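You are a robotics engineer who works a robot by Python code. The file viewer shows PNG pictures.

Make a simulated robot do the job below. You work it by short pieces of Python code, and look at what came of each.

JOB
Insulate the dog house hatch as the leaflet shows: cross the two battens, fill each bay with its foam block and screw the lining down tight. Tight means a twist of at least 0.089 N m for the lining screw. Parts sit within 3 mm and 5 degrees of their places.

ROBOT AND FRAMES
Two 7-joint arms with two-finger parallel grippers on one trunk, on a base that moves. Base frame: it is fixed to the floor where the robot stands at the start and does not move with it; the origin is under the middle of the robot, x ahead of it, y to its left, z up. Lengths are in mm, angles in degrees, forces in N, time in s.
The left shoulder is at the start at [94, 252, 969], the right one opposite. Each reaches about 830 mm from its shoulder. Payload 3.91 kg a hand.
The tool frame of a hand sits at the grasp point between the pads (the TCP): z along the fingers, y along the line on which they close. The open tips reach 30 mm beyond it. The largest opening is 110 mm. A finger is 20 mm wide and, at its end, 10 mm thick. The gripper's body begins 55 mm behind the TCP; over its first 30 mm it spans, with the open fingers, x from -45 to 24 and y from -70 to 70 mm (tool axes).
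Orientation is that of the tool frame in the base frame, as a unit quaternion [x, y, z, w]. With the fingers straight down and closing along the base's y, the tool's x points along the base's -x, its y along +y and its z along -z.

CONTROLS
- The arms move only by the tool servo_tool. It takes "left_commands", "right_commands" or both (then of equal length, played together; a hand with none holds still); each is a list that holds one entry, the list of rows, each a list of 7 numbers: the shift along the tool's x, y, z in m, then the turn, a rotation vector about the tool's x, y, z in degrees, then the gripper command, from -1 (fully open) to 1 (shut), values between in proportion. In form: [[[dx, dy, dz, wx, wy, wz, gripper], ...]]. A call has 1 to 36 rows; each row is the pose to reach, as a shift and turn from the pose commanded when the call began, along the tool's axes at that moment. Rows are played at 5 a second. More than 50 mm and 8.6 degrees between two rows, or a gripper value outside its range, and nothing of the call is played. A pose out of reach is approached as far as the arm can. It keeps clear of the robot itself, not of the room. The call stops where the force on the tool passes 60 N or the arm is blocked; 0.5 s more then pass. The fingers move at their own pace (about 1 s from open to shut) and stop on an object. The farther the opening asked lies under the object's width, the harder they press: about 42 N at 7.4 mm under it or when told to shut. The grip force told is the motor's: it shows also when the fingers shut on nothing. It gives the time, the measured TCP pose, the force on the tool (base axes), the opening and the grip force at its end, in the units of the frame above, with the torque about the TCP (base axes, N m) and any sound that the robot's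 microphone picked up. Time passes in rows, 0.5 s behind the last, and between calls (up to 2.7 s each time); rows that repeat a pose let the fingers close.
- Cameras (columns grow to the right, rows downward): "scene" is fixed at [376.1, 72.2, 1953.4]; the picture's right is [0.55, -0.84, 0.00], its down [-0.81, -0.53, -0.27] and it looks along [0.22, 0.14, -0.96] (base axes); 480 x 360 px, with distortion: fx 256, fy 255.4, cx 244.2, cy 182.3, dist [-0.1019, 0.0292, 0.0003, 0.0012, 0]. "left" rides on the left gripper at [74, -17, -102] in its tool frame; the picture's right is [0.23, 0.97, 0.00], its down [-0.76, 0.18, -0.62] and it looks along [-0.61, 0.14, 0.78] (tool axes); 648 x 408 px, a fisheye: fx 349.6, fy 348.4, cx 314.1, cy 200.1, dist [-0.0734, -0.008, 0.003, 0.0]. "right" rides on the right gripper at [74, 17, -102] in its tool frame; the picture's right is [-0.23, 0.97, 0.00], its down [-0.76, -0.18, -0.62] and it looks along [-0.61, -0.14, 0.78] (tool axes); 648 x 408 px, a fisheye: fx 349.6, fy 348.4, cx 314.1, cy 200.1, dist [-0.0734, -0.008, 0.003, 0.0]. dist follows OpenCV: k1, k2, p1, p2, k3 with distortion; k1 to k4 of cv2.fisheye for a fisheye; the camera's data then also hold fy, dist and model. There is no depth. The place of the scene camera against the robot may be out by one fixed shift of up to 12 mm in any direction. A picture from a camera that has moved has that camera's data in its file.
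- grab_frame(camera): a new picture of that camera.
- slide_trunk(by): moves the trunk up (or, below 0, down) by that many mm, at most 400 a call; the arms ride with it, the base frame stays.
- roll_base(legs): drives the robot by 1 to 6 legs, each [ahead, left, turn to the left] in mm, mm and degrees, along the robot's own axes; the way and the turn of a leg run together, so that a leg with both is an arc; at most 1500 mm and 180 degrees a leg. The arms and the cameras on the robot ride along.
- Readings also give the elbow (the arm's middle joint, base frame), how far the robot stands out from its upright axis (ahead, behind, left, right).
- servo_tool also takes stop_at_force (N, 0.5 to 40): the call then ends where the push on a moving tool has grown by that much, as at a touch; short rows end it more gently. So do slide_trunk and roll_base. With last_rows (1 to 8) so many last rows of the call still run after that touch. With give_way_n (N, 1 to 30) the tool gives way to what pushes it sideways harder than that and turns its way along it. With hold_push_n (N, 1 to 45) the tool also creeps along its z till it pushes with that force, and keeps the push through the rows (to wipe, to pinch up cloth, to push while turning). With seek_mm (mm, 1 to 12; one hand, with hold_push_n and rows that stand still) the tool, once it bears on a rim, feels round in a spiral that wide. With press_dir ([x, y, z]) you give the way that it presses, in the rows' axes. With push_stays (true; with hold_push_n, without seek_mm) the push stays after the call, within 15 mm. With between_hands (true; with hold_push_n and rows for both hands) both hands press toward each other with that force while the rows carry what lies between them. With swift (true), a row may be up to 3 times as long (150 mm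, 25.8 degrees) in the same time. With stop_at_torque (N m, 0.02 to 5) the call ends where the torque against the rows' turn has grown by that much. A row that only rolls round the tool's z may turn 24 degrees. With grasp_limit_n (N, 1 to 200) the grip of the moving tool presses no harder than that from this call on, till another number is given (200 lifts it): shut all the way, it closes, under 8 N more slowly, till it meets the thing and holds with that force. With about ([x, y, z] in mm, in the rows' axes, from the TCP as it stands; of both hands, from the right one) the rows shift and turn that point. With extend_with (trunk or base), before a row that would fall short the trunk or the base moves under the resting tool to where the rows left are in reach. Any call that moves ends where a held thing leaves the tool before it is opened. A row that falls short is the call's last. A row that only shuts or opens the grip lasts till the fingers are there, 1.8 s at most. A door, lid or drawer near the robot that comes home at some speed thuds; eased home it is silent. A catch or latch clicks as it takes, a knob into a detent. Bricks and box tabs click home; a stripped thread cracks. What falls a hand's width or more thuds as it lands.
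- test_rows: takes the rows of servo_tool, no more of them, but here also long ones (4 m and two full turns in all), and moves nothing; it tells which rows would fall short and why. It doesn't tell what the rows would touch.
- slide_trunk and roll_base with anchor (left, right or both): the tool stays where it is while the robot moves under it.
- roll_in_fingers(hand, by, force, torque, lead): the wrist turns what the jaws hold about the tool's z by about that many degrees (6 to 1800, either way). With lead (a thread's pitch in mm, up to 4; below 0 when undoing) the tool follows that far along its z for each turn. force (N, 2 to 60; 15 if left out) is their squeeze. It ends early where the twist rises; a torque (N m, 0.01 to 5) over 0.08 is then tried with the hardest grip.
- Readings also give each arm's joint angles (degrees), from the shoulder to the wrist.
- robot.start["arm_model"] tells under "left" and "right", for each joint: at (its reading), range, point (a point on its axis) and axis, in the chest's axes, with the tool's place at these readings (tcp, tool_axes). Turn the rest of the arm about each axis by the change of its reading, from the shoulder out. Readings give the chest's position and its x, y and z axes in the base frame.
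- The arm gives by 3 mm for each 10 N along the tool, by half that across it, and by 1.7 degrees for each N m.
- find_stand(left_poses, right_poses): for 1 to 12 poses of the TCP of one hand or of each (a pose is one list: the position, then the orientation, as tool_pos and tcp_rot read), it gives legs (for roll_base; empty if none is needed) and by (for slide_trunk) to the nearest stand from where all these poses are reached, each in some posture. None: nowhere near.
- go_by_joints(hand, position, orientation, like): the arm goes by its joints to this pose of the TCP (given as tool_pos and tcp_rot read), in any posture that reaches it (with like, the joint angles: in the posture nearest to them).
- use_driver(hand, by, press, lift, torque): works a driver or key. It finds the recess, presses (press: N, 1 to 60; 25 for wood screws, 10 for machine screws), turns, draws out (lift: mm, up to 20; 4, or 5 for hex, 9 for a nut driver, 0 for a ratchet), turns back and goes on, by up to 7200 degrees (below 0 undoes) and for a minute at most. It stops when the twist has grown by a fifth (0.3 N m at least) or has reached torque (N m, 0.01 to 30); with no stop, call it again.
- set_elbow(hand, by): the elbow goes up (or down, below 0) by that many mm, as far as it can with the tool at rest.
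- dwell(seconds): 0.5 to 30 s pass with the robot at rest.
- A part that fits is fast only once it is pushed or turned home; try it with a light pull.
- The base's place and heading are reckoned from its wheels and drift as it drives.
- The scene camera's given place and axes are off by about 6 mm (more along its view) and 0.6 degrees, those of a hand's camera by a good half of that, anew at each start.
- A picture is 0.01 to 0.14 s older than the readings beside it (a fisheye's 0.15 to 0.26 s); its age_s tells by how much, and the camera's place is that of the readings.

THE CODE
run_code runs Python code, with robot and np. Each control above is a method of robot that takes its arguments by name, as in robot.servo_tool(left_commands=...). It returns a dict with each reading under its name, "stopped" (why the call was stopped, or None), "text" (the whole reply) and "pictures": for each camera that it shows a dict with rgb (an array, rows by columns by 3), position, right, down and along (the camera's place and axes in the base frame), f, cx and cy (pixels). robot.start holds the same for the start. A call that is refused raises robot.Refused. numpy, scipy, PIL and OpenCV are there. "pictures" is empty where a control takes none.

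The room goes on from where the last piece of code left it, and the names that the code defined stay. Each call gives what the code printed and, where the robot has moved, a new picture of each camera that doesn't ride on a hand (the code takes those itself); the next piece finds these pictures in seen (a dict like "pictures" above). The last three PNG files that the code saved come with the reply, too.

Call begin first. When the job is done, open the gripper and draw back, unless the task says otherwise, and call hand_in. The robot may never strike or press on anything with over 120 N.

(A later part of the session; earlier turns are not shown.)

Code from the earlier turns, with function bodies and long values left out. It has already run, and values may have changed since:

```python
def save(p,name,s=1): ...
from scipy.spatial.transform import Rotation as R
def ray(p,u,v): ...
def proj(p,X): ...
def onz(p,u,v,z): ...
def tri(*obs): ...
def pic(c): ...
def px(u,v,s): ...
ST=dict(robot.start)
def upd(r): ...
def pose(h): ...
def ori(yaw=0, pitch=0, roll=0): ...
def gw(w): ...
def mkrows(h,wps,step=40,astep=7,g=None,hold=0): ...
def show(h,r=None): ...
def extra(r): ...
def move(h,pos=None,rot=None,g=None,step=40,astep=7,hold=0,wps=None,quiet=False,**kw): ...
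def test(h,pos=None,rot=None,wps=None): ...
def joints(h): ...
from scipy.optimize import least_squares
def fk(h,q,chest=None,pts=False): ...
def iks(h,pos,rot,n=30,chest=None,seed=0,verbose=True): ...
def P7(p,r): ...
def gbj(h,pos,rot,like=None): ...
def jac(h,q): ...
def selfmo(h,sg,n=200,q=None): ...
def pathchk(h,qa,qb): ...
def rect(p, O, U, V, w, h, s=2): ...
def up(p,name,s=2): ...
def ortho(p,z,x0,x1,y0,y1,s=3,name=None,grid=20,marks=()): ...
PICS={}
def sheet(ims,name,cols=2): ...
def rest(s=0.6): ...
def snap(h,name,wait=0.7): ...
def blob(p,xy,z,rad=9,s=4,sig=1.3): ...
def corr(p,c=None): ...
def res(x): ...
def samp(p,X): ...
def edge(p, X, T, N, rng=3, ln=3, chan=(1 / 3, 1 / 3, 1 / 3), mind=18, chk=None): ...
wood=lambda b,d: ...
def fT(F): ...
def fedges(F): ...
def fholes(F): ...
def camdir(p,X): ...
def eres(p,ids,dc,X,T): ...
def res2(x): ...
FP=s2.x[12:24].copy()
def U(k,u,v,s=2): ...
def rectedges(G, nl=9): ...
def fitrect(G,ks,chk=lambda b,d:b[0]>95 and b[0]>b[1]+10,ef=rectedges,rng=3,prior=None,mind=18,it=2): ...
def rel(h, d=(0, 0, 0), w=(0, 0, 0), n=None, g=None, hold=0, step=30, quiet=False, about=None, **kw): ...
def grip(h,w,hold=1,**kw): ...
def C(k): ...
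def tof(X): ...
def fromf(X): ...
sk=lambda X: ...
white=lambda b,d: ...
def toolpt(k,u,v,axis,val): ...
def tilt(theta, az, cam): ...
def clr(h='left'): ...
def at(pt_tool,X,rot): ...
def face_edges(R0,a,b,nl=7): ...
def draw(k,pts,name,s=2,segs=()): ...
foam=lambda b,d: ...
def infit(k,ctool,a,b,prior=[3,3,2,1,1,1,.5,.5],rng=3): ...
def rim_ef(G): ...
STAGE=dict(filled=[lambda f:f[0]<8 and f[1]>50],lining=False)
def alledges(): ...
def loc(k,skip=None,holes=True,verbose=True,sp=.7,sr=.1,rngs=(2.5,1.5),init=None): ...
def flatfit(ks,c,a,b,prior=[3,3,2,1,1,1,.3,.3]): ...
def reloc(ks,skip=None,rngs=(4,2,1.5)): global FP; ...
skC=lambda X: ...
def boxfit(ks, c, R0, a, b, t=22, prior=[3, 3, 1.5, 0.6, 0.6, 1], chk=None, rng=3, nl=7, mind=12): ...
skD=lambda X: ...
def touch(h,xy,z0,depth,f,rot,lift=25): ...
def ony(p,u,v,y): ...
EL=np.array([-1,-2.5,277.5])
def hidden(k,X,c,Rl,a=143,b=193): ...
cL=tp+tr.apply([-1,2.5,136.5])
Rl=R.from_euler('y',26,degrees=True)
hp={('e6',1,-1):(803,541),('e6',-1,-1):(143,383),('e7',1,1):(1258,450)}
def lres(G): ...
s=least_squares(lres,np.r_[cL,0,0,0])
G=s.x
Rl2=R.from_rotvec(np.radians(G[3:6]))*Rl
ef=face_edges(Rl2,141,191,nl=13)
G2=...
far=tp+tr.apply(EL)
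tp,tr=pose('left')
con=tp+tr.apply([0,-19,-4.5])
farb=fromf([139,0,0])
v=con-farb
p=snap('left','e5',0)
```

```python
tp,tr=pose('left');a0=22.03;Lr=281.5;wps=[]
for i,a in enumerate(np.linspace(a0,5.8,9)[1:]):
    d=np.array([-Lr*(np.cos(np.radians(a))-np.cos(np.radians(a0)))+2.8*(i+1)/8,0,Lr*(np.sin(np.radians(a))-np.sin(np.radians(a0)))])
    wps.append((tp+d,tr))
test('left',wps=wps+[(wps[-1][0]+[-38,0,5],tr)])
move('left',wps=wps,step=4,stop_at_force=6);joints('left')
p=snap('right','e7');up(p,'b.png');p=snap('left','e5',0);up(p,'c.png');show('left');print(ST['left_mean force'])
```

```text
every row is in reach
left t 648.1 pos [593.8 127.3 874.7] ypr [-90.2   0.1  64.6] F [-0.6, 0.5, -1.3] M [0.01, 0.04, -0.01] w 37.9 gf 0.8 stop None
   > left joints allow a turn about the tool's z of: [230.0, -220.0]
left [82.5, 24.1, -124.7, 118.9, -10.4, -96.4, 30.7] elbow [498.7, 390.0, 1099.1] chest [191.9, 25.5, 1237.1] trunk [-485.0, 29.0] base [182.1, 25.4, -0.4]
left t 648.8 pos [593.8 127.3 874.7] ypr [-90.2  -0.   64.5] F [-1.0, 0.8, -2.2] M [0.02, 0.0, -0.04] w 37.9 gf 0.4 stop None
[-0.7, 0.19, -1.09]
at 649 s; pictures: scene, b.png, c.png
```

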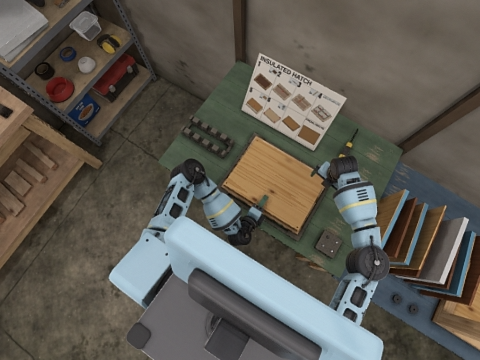

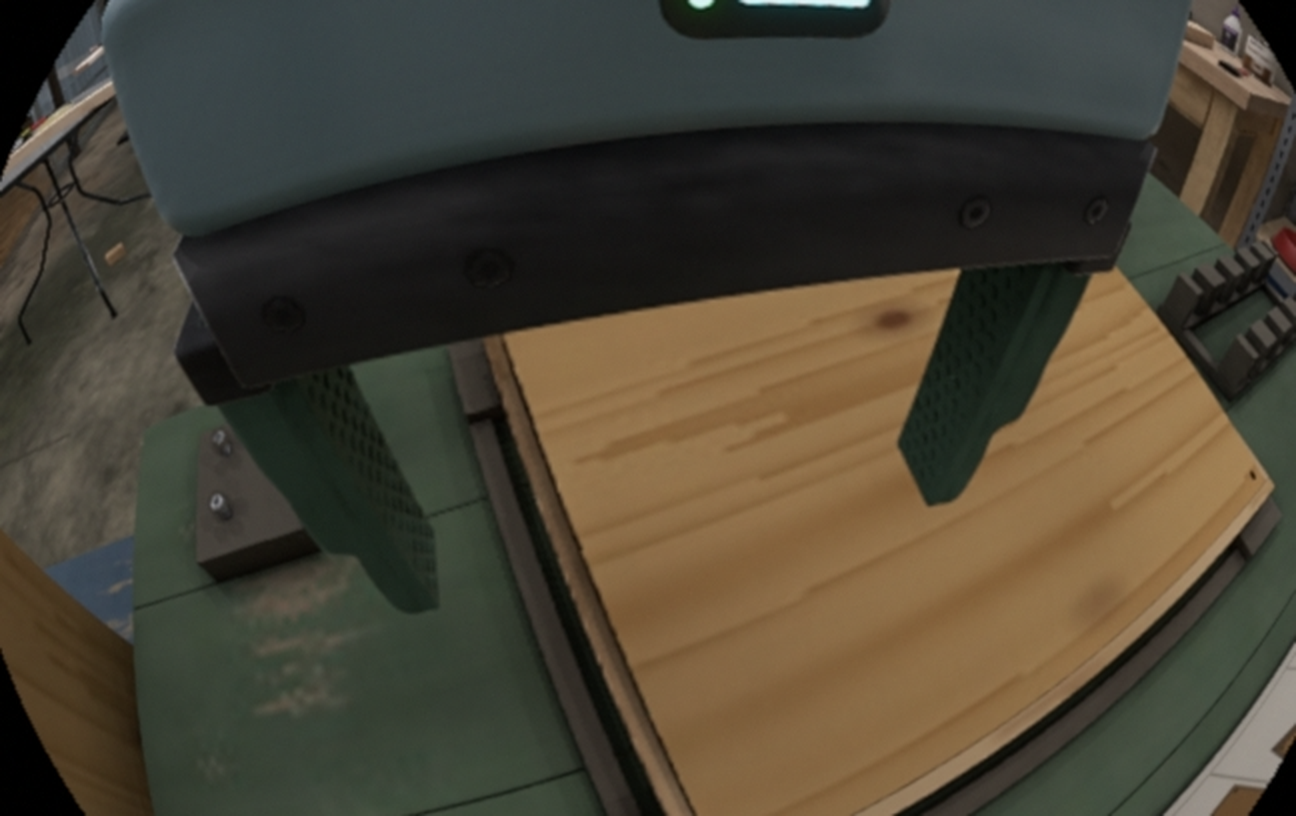

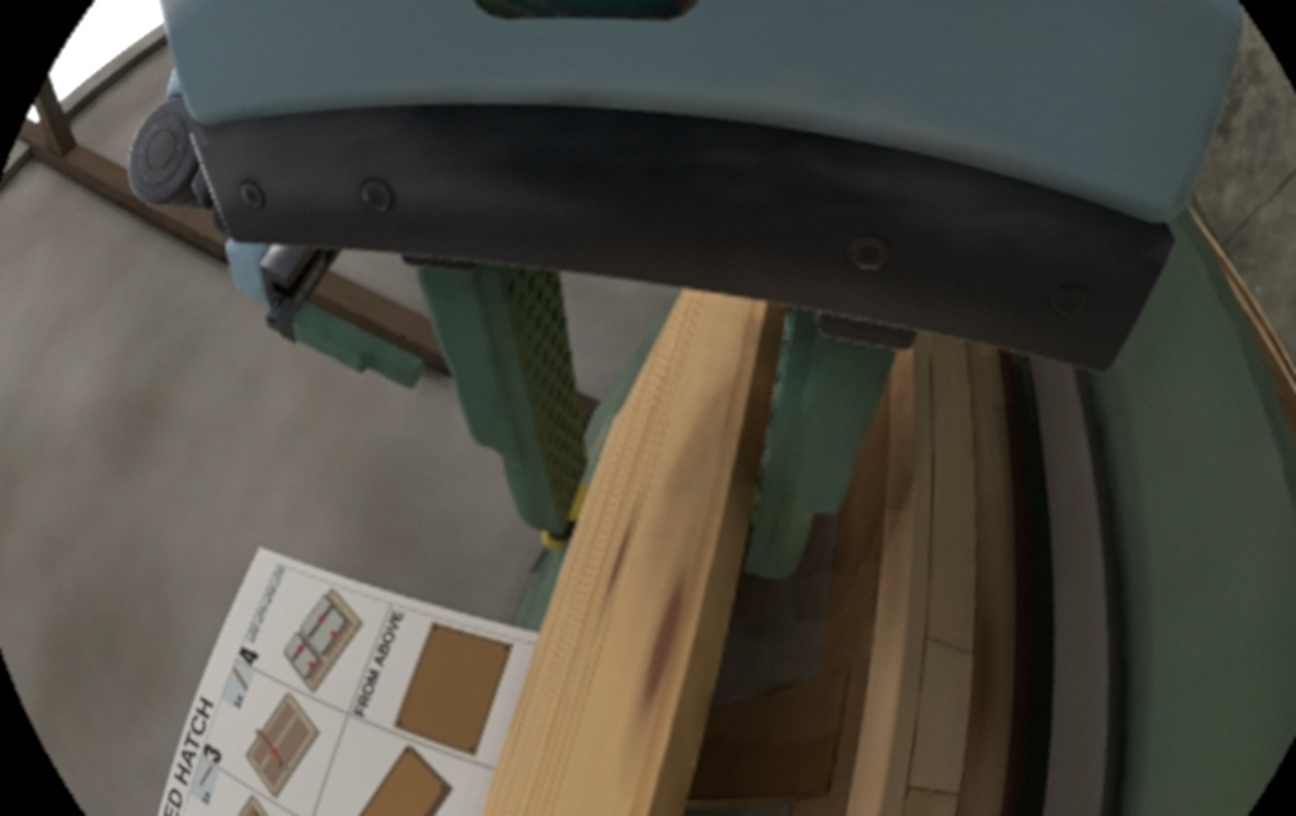

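```python
rel('left',(-15,0,1.5),n=3,stop_at_force=6)
p=snap('right','e7');up(p,'b.png');p=snap('left','e5',0);up(p,'c.png');show('left');print(ST['left_mean force'])
```

```text
left t 649.9 pos [579.3 128.3 876.2] ypr [-90.2  -0.   64.5] F [-0.2, 0.9, -2.4] M [0.04, -0.02, -0.03] w 37.9 gf 0.8 stop None
left t 650.6 pos [579.2 128.1 876. ] ypr [-90.2  -0.   64.5] F [-0.1, -0.1, -0.6] M [0.05, 0.01, -0.01] w 37.9 gf 0.4 stop None
[0.06, 0.28, -1.39]
at 651 s; pictures: scene, b.png, c.png
```

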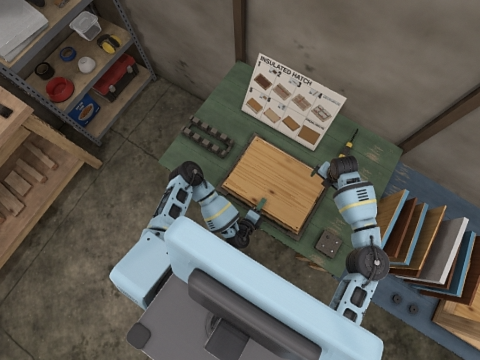

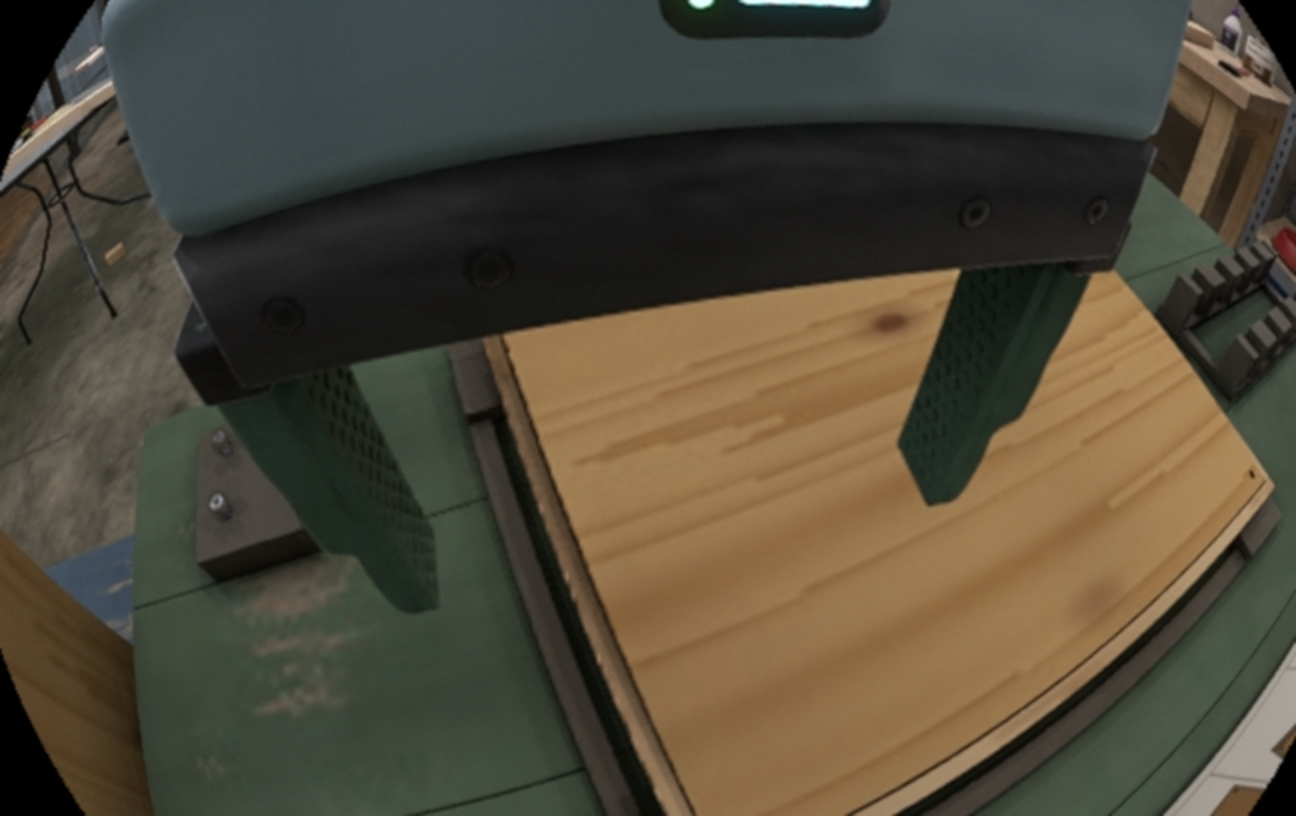

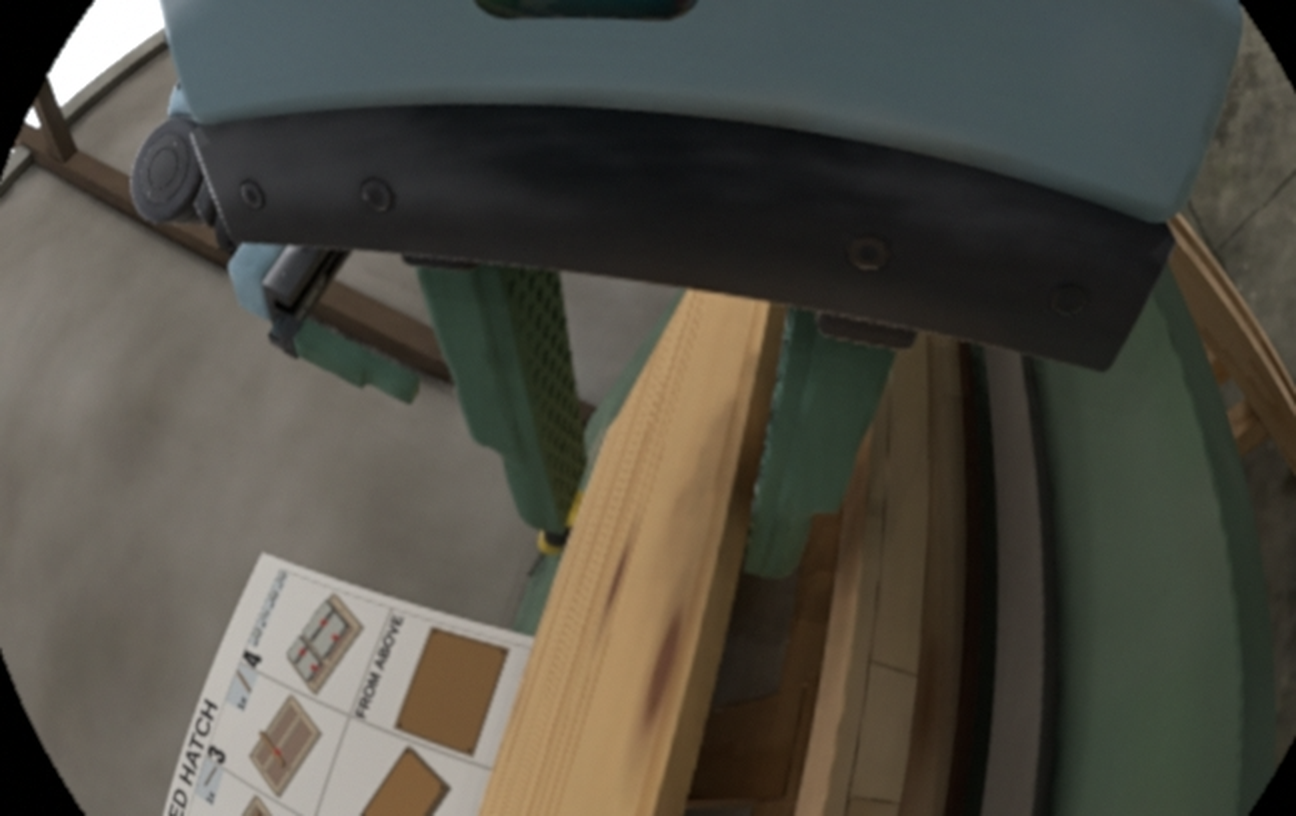

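```python
rel('left',(-25,0,1.0),n=5,stop_at_force=6)
p=snap('right','e7');up(p,'b.png');p=snap('left','e5',0);up(p,'c.png');show('left');print(ST['left_mean force'])
```

```text
left t 652.1 pos [553.4 127.1 876.8] ypr [-90.2   0.1  64.5] F [0.2, -0.4, 0.6] M [-0.02, 0.04, 0.01] w 37.5 gf 0.2 stop None
left t 652.8 pos [553.7 127.3 876.8] ypr [-90.2   0.1  64.5] F [0.0, 0.6, -0.2] M [-0.02, 0.01, 0.02] w 37.5 gf 0.0 stop None
[0.15, 0.25, 0.21]
at 653 s; pictures: scene, b.png, c.png
```

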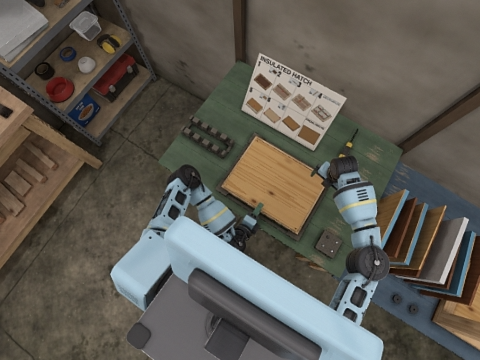

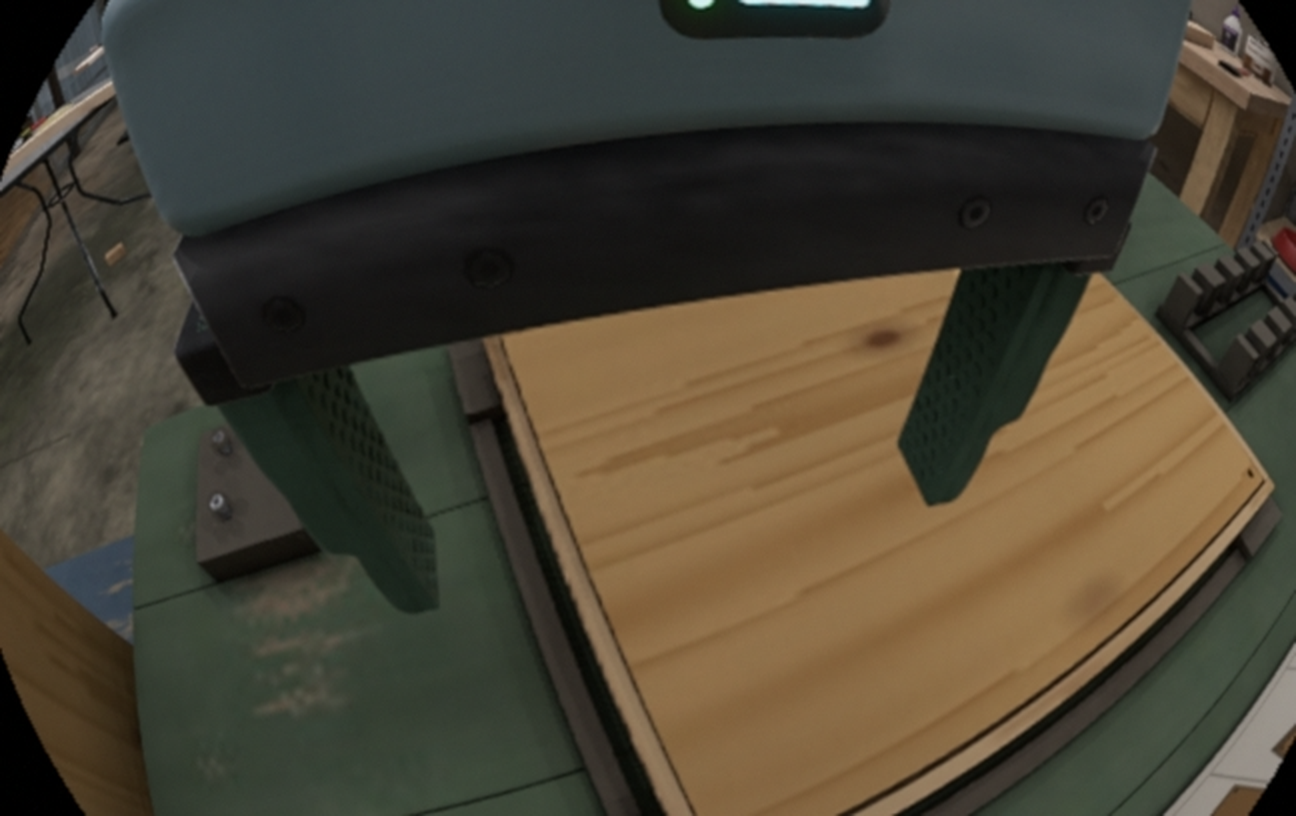

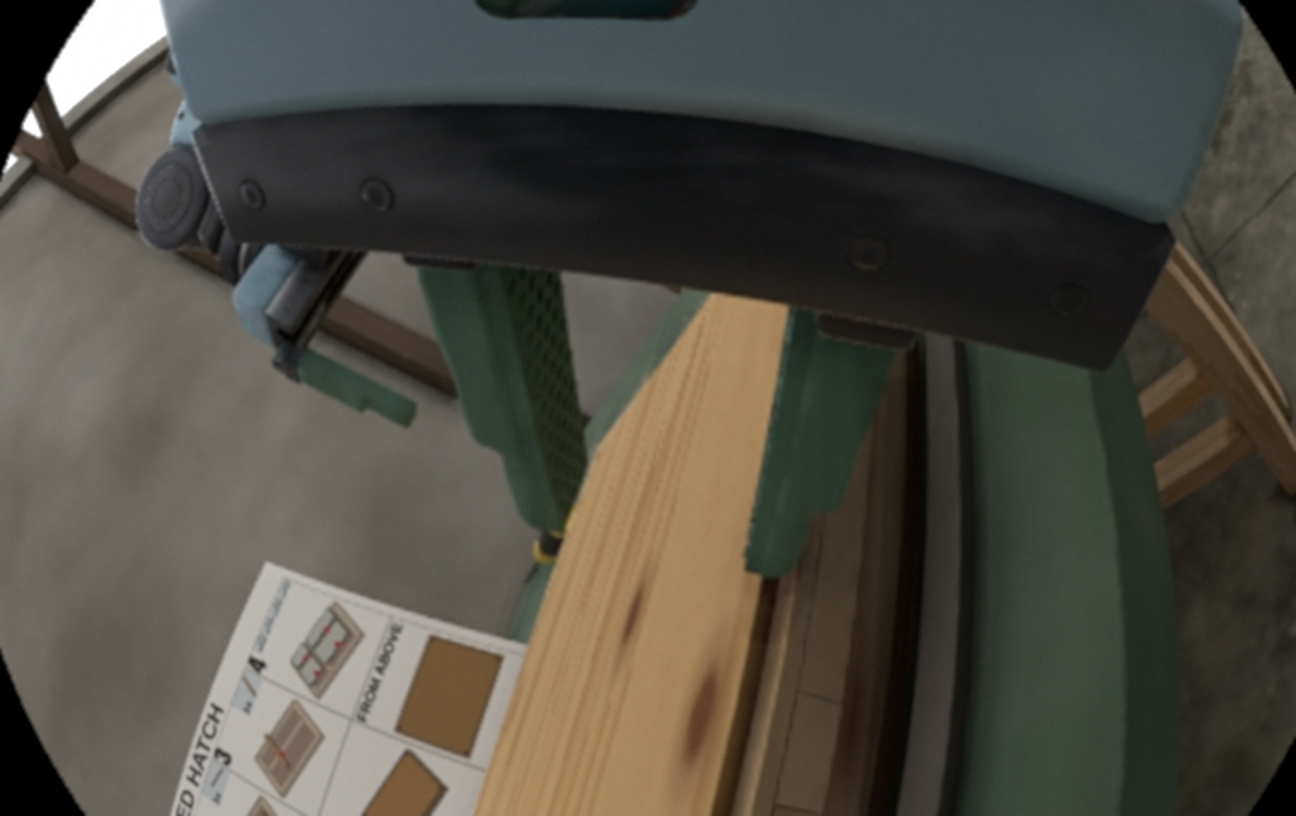

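```python
rel('left',(0,0,-0.6),n=1)
rel('left',(9.5,0,0),n=19,stop_at_force=5)
p=snap('right','e7');up(p,'b.png');p=snap('left','e5',0);up(p,'c.png');show('left');print(ST['left_mean force'])
```

```text
left t 653.0 pos [553.7 127.3 876.8] ypr [-90.2   0.1  64.5] F [0.0, -0.5, 0.1] M [0.03, 0.0, 0.0] w 37.5 gf 0.1 stop None
left t 657.3 pos [562.8 127.4 877.4] ypr [-90.2   0.1  64.5] F [-1.8, -0.6, 1.7] M [-0.02, 0.05, 0.0] w 37.6 gf 0.0 stop None
left t 658.0 pos [562.8 127.4 877.3] ypr [-90.2   0.1  64.6] F [-0.9, -0.8, 2.6] M [-0.03, 0.02, 0.02] w 37.2 gf 0.1 stop None
[-1.49, -0.87, 2.41]
at 658 s; pictures: scene, b.png, c.png
```

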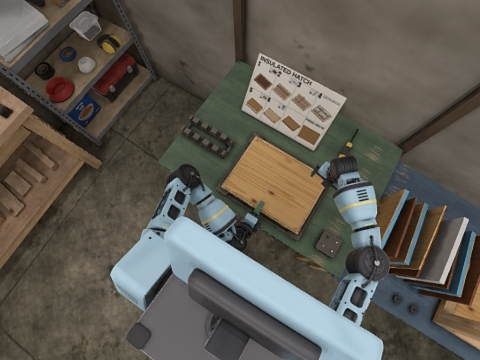

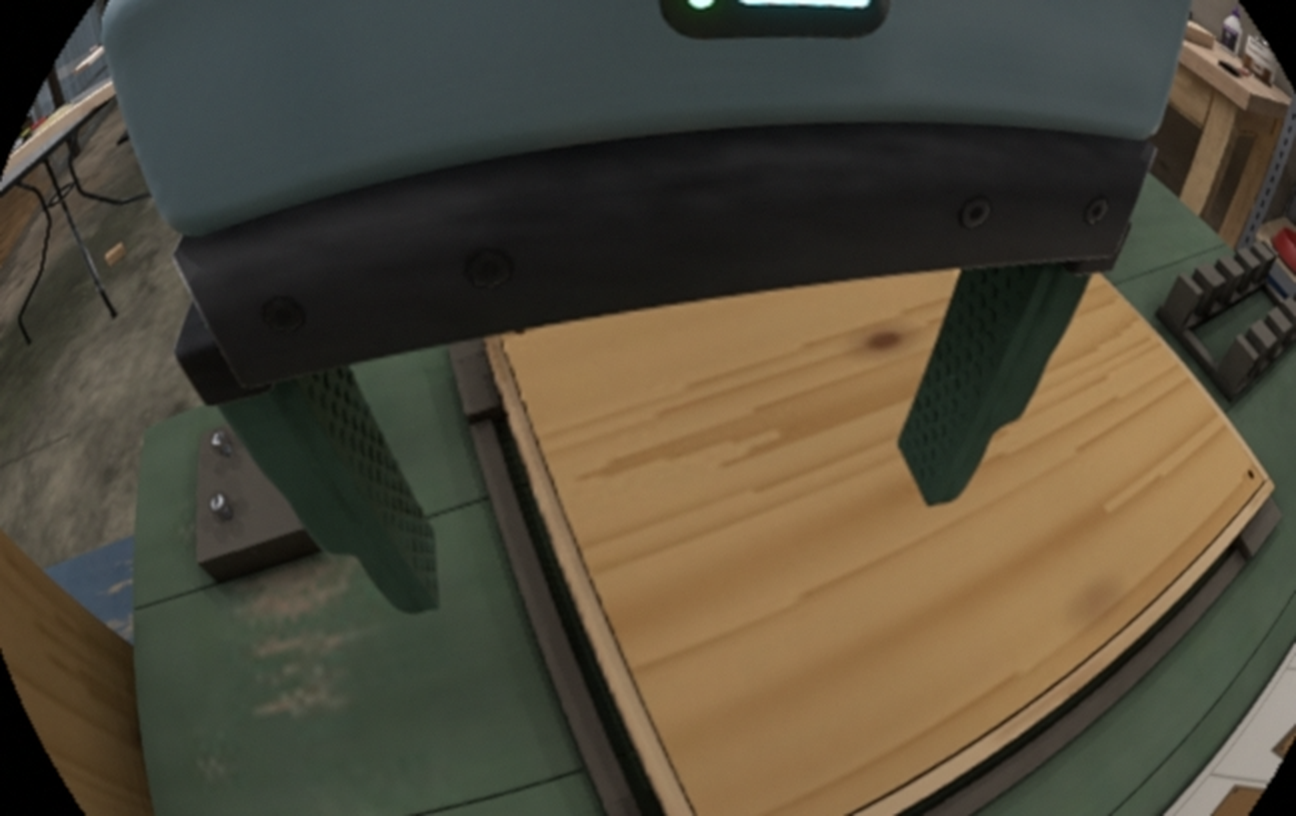

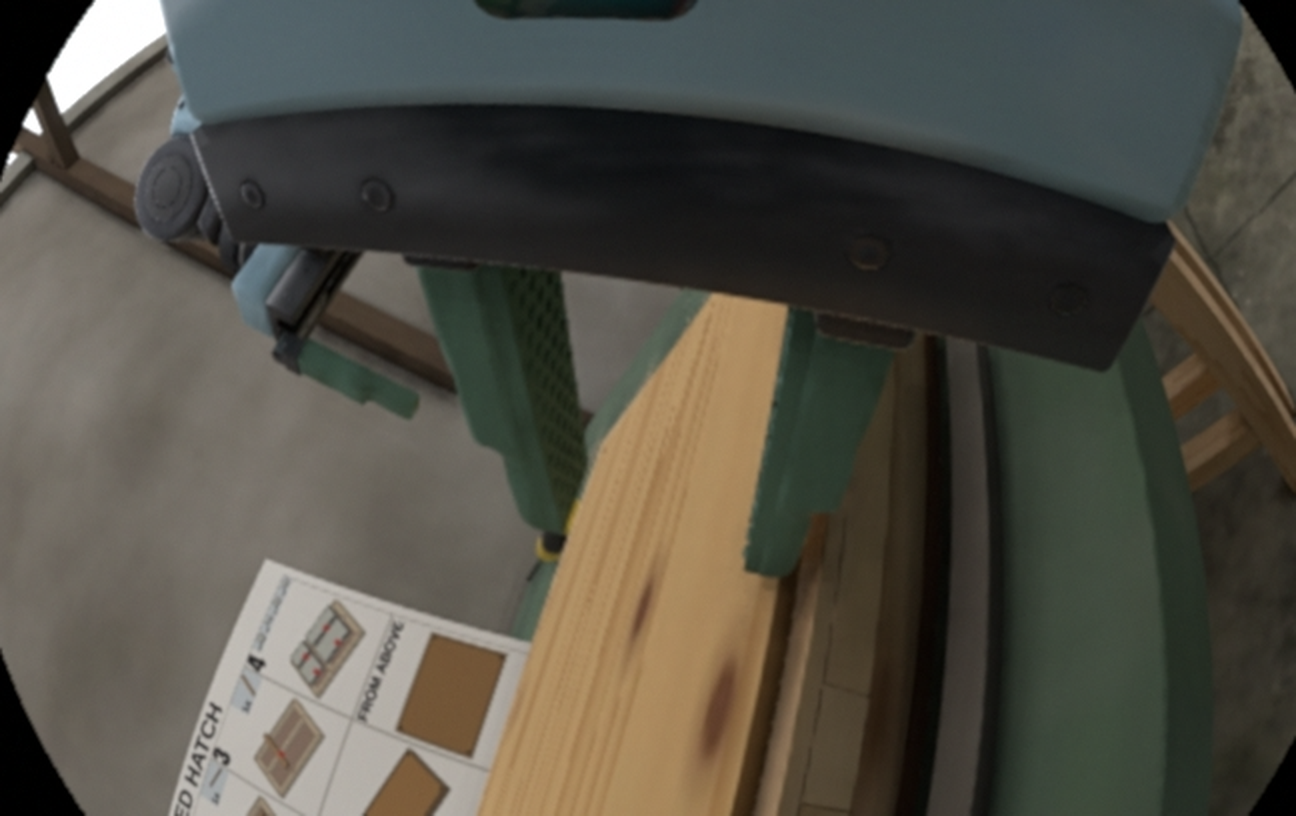

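```python
rel('left',(-3,0,15),n=3)
move('left',[600,130,950],tilt(45,0,1),astep=4,step=20,quiet=True)
move('right',[660,-230,1100],ori(60,0),quiet=True)
move('left',[660,200,980],ori(-90,0),astep=5,step=20,g=gw(110),quiet=True);joints('left')
move('left',[610,310,930],ori(0,0),quiet=True);joints('left')
p=snap('left','g0');up(p,'a.png');STAGE['lining']=True;loc('g0')
ortho(C('g0'),835.6,555,680,220,345,9,'b.png',10)
```

```text
left t 658.9 pos [561.9 127.4 891. ] ypr [-90.2   0.1  64.5] F [-0.5, -0.9, 0.0] M [0.01, -0.02, 0.0] w 37.7 gf 0.1 stop None
left [96.1, 37.9, -89.9, 99.9, 82.8, -86.1, -28.0] elbow [491.0, 459.9, 1192.3] chest [192.0, 25.8, 1235.9] trunk [-485.0, 29.0] base [182.2, 25.4, -0.4]
left [87.9, 57.2, -89.9, 110.7, 76.9, -80.6, 55.1] elbow [409.0, 538.7, 1176.5] chest [191.8, 25.9, 1235.8] trunk [-485.0, 29.0] base [182.1, 25.4, -0.4]
g0 fix [ 0.38 -0.12 -0.88 -0.01 -0.05  0.04] n 17 0 med 0.07
at 670 s; pictures: scene, a.png, b.png
```

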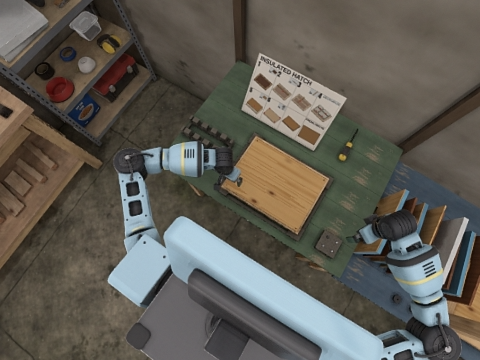

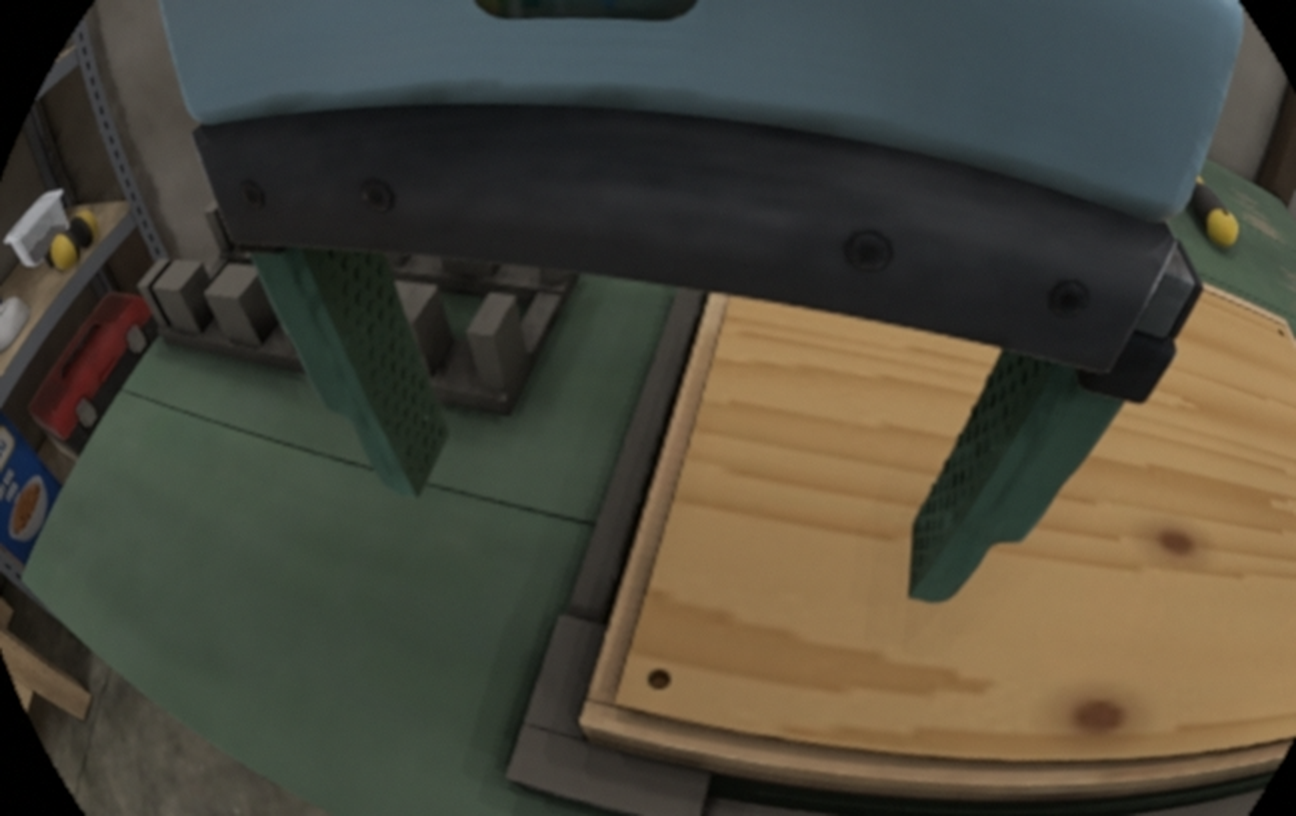

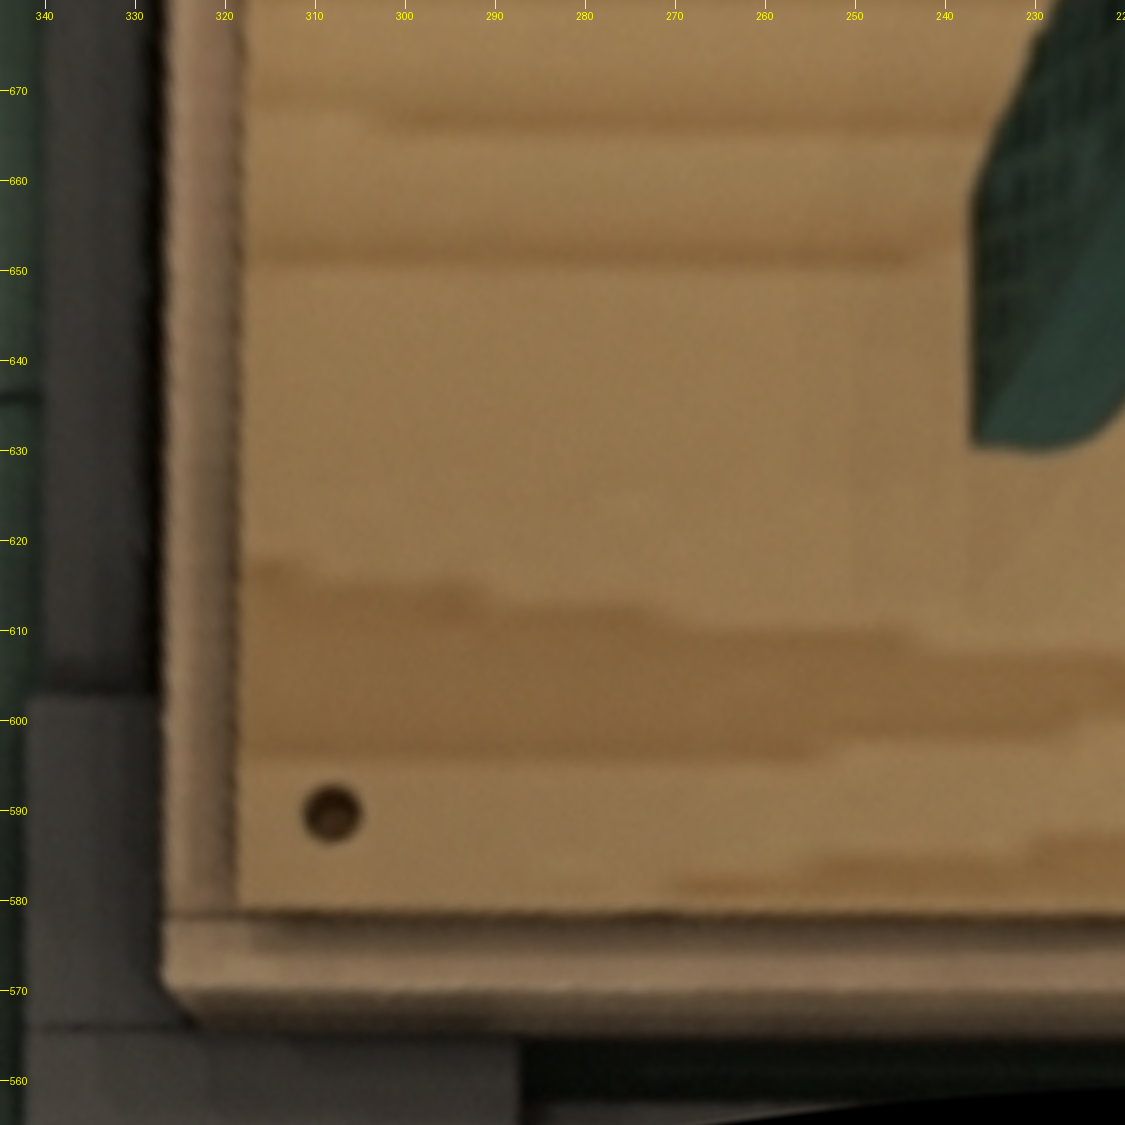

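```python
show('left'); show('right')
snap('left','h0'); up(PICS['h0'],'a.png')
```

```text
left t 669.9 pos [608.7 312.  929.5] ypr [ 0.1  0.1 -0. ] F [0.2, -0.3, -0.2] M [0.04, 0.0, 0.01] w 110.0 gf 0.0 stop None
right t 669.9 pos [ 659.9 -230.2 1098.2] ypr [59.8  0.3 -0. ] F [0.0, 0.0, -0.4] M [-0.01, 0.02, 0.01] w 110.1 gf 0.1 stop None
at 671 s; pictures: scene, a.png
```

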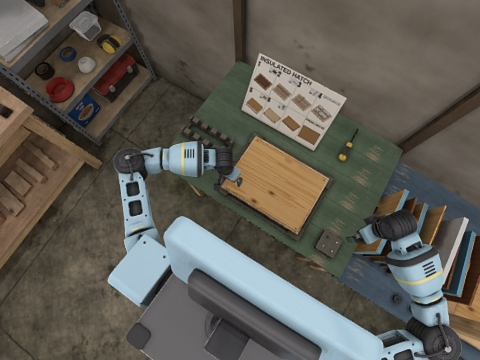

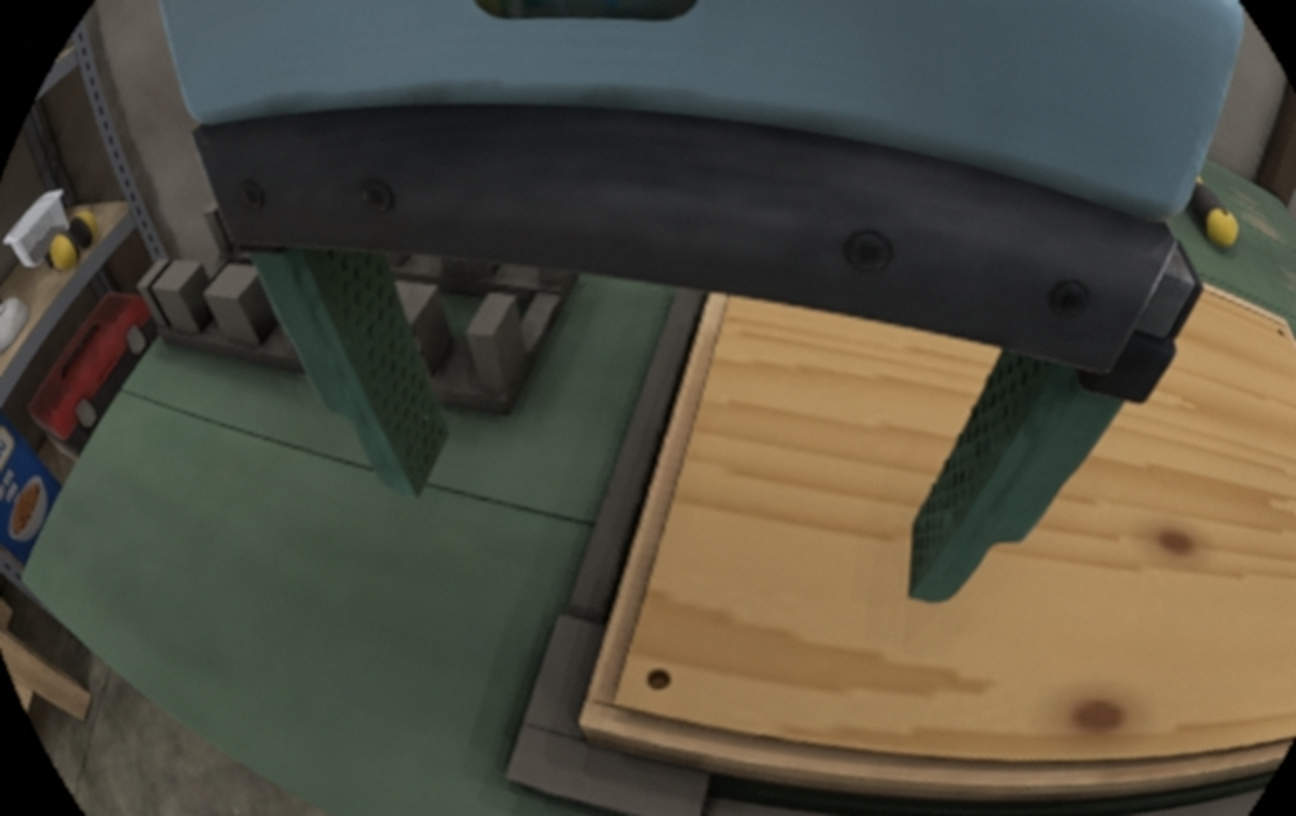

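```python
move('left',[595,310,930],ori(-90,0))
move('left',[595,290,900],ori(-90,0))
snap('left','h1'); up(PICS['h1'],'a.png')
move('right',[660,-130,1050],ori(90,0))
move('right',[595,-40,900],ori(90,0))
snap('right','h2'); up(PICS['h2'],'b.png')
```

```text
left t 673.6 pos [595.1 308.5 929.9] ypr [-90.    0.1   0.1] F [-1.1, 0.4, 0.1] M [0.0, 0.01, 0.01] w 110.0 gf 0.1 stop None
   > left joints allow a turn about the tool's z of: [140.0, -200.0]
left t 674.3 pos [594.2 290.3 900.5] ypr [-89.8  -0.    0. ] F [0.2, 0.9, -0.2] M [0.0, 0.04, -0.02] w 110.0 gf 0.1 stop None
   > left joints allow a turn about the tool's z of: [140.0, -200.0]
right t 676.3 pos [ 659.2 -130.5 1050.6] ypr [90.2 -0.1  0.2] F [-0.6, 0.1, 0.0] M [0.0, 0.0, 0.01] w 110.1 gf 0.0 stop None
   > right joints allow a turn about the tool's z of: [190.0, -140.0]
right t 677.8 pos [595.  -37.6 900. ] ypr [90.1 -0.  -0.2] F [0.6, -0.6, 0.2] M [0.01, 0.0, 0.05] w 110.1 gf 0.1 stop None
   > right joints allow a turn about the tool's z of: [200.0, -160.0]
at 678 s; pictures: scene, a.png, b.png
```

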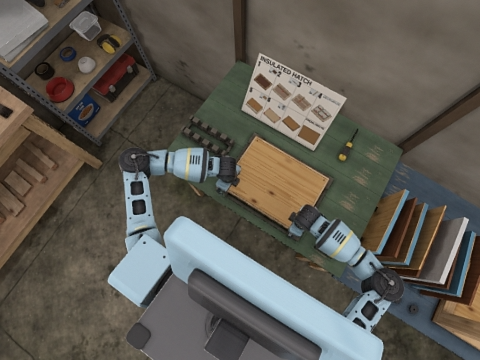

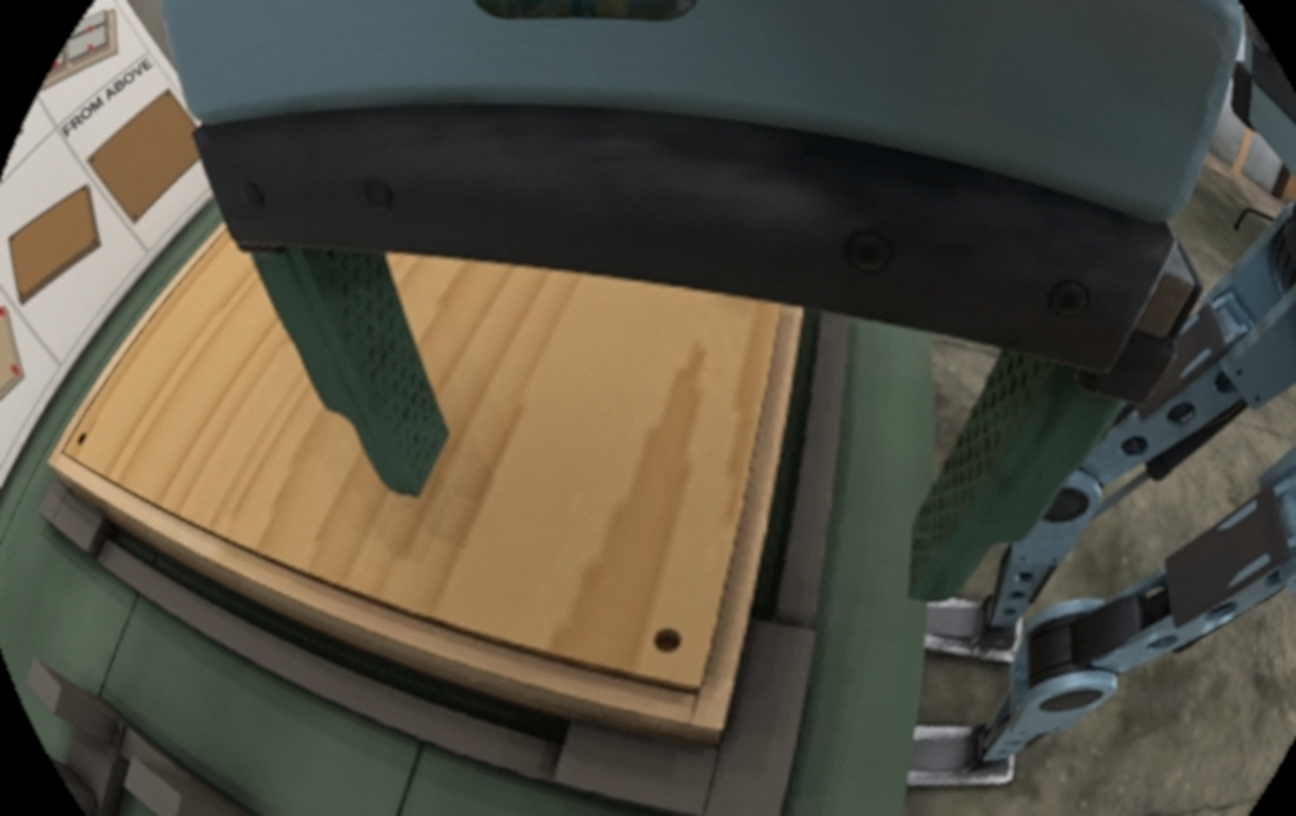

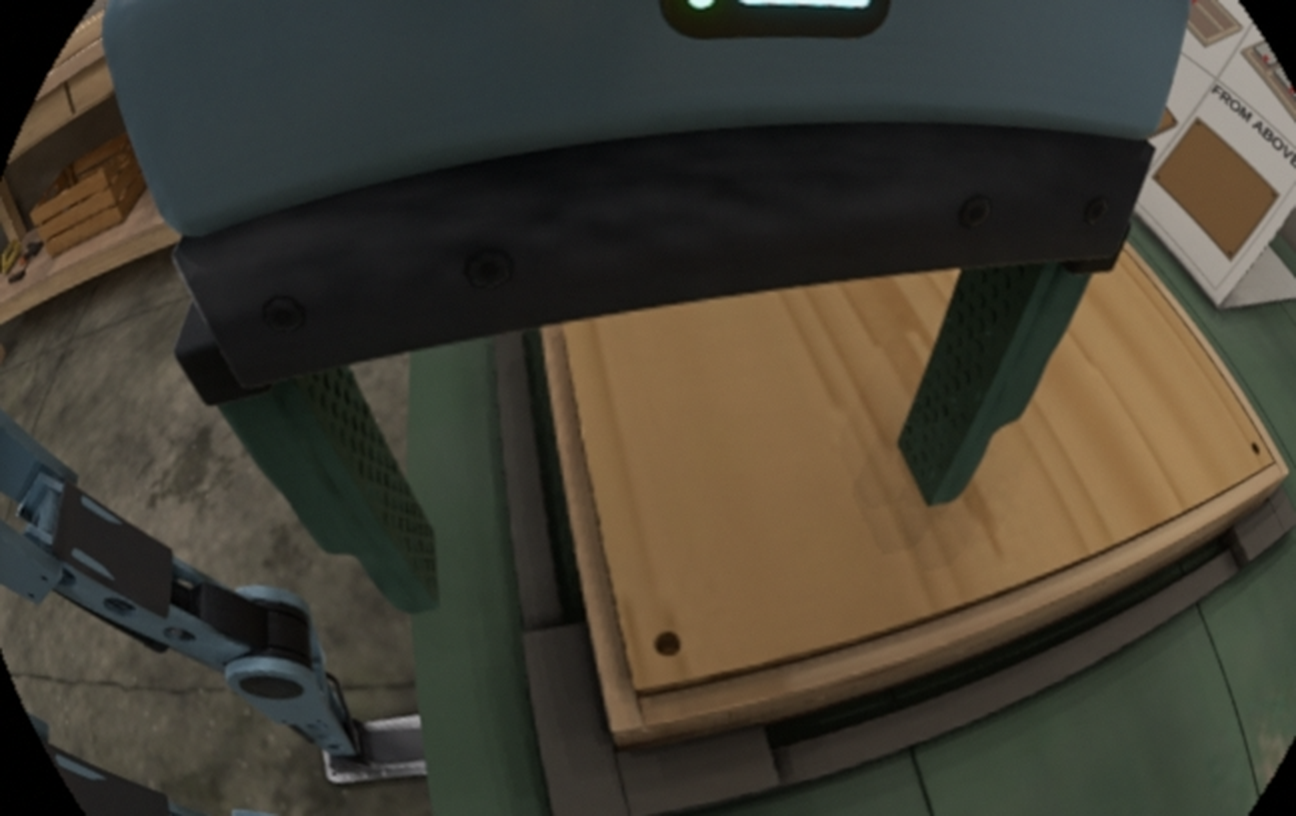

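```python
for k in ['h0','h1','h2']: loc(k)
H=fholes(FP);print(H)
def lholes(ks,dz=(5,5,5,5)):
    H=fholes(FP)
    for j in range(4):
        rays=[]
        for k in ks:
            p=C(k);X=H[j]+[0,0,dz[j]];uv=proj(p,X)
            if not(8<uv[0]<640 and 8<uv[1]<400): continue
            Xh,sc,col=blob(p,X,X[2],rad=4)
            if sc>5: print(j,k,np.round(tof(Xh),2),round(sc,1),'dist',round(np.linalg.norm(p['position']-X)))
print([tof(h) for h in H])
lholes(['h0','h1','h2'],[9.6 if tof(h)[0]<0 else 5 for h in H])
ortho(C('h1'),835.6,560,620,280,340,12,'a.png',grid=10)
ortho(C('h2'),835.6,560,620,-85,-25,12,'b.png',grid=10)
```

```text
h0 fix [ 0.27 -0.1  -0.81 -0.02 -0.06  0.04] n 17 0 med 0.06
h1 fix [-0.63 -1.35 -0.31  0.04 -0.06  0.07] n 17 0 med 0.09
h2 fix [-0.45 -1.66 -0.24  0.11 -0.05  0.12] n 17 0 med 0.12
[[589.24 307.64 830.6 ]
 [587.4  -54.14 830.6 ]
 [851.04 306.31 830.6 ]
 [849.2  -55.47 830.6 ]]
[array([-130.9 ,  180.89,    0.  ]), array([-130.9 , -180.89,    0.  ]), array([130.9 , 180.89,   0.  ]), array([ 130.9 , -180.89,    0.  ])]
0 h0 [-131.05  180.87    9.6 ] 21.3 dist 199
0 h1 [-131.65  181.24    9.6 ] 25.3 dist 172
1 h2 [-132.31 -181.07    9.6 ] 18.1 dist 174
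2 h1 [129.84 181.05   5.  ] 27.1 dist 328
3 h2 [ 129.86 -181.04    5.  ] 22.4 dist 328
at 678 s; pictures: a.png, b.png
```

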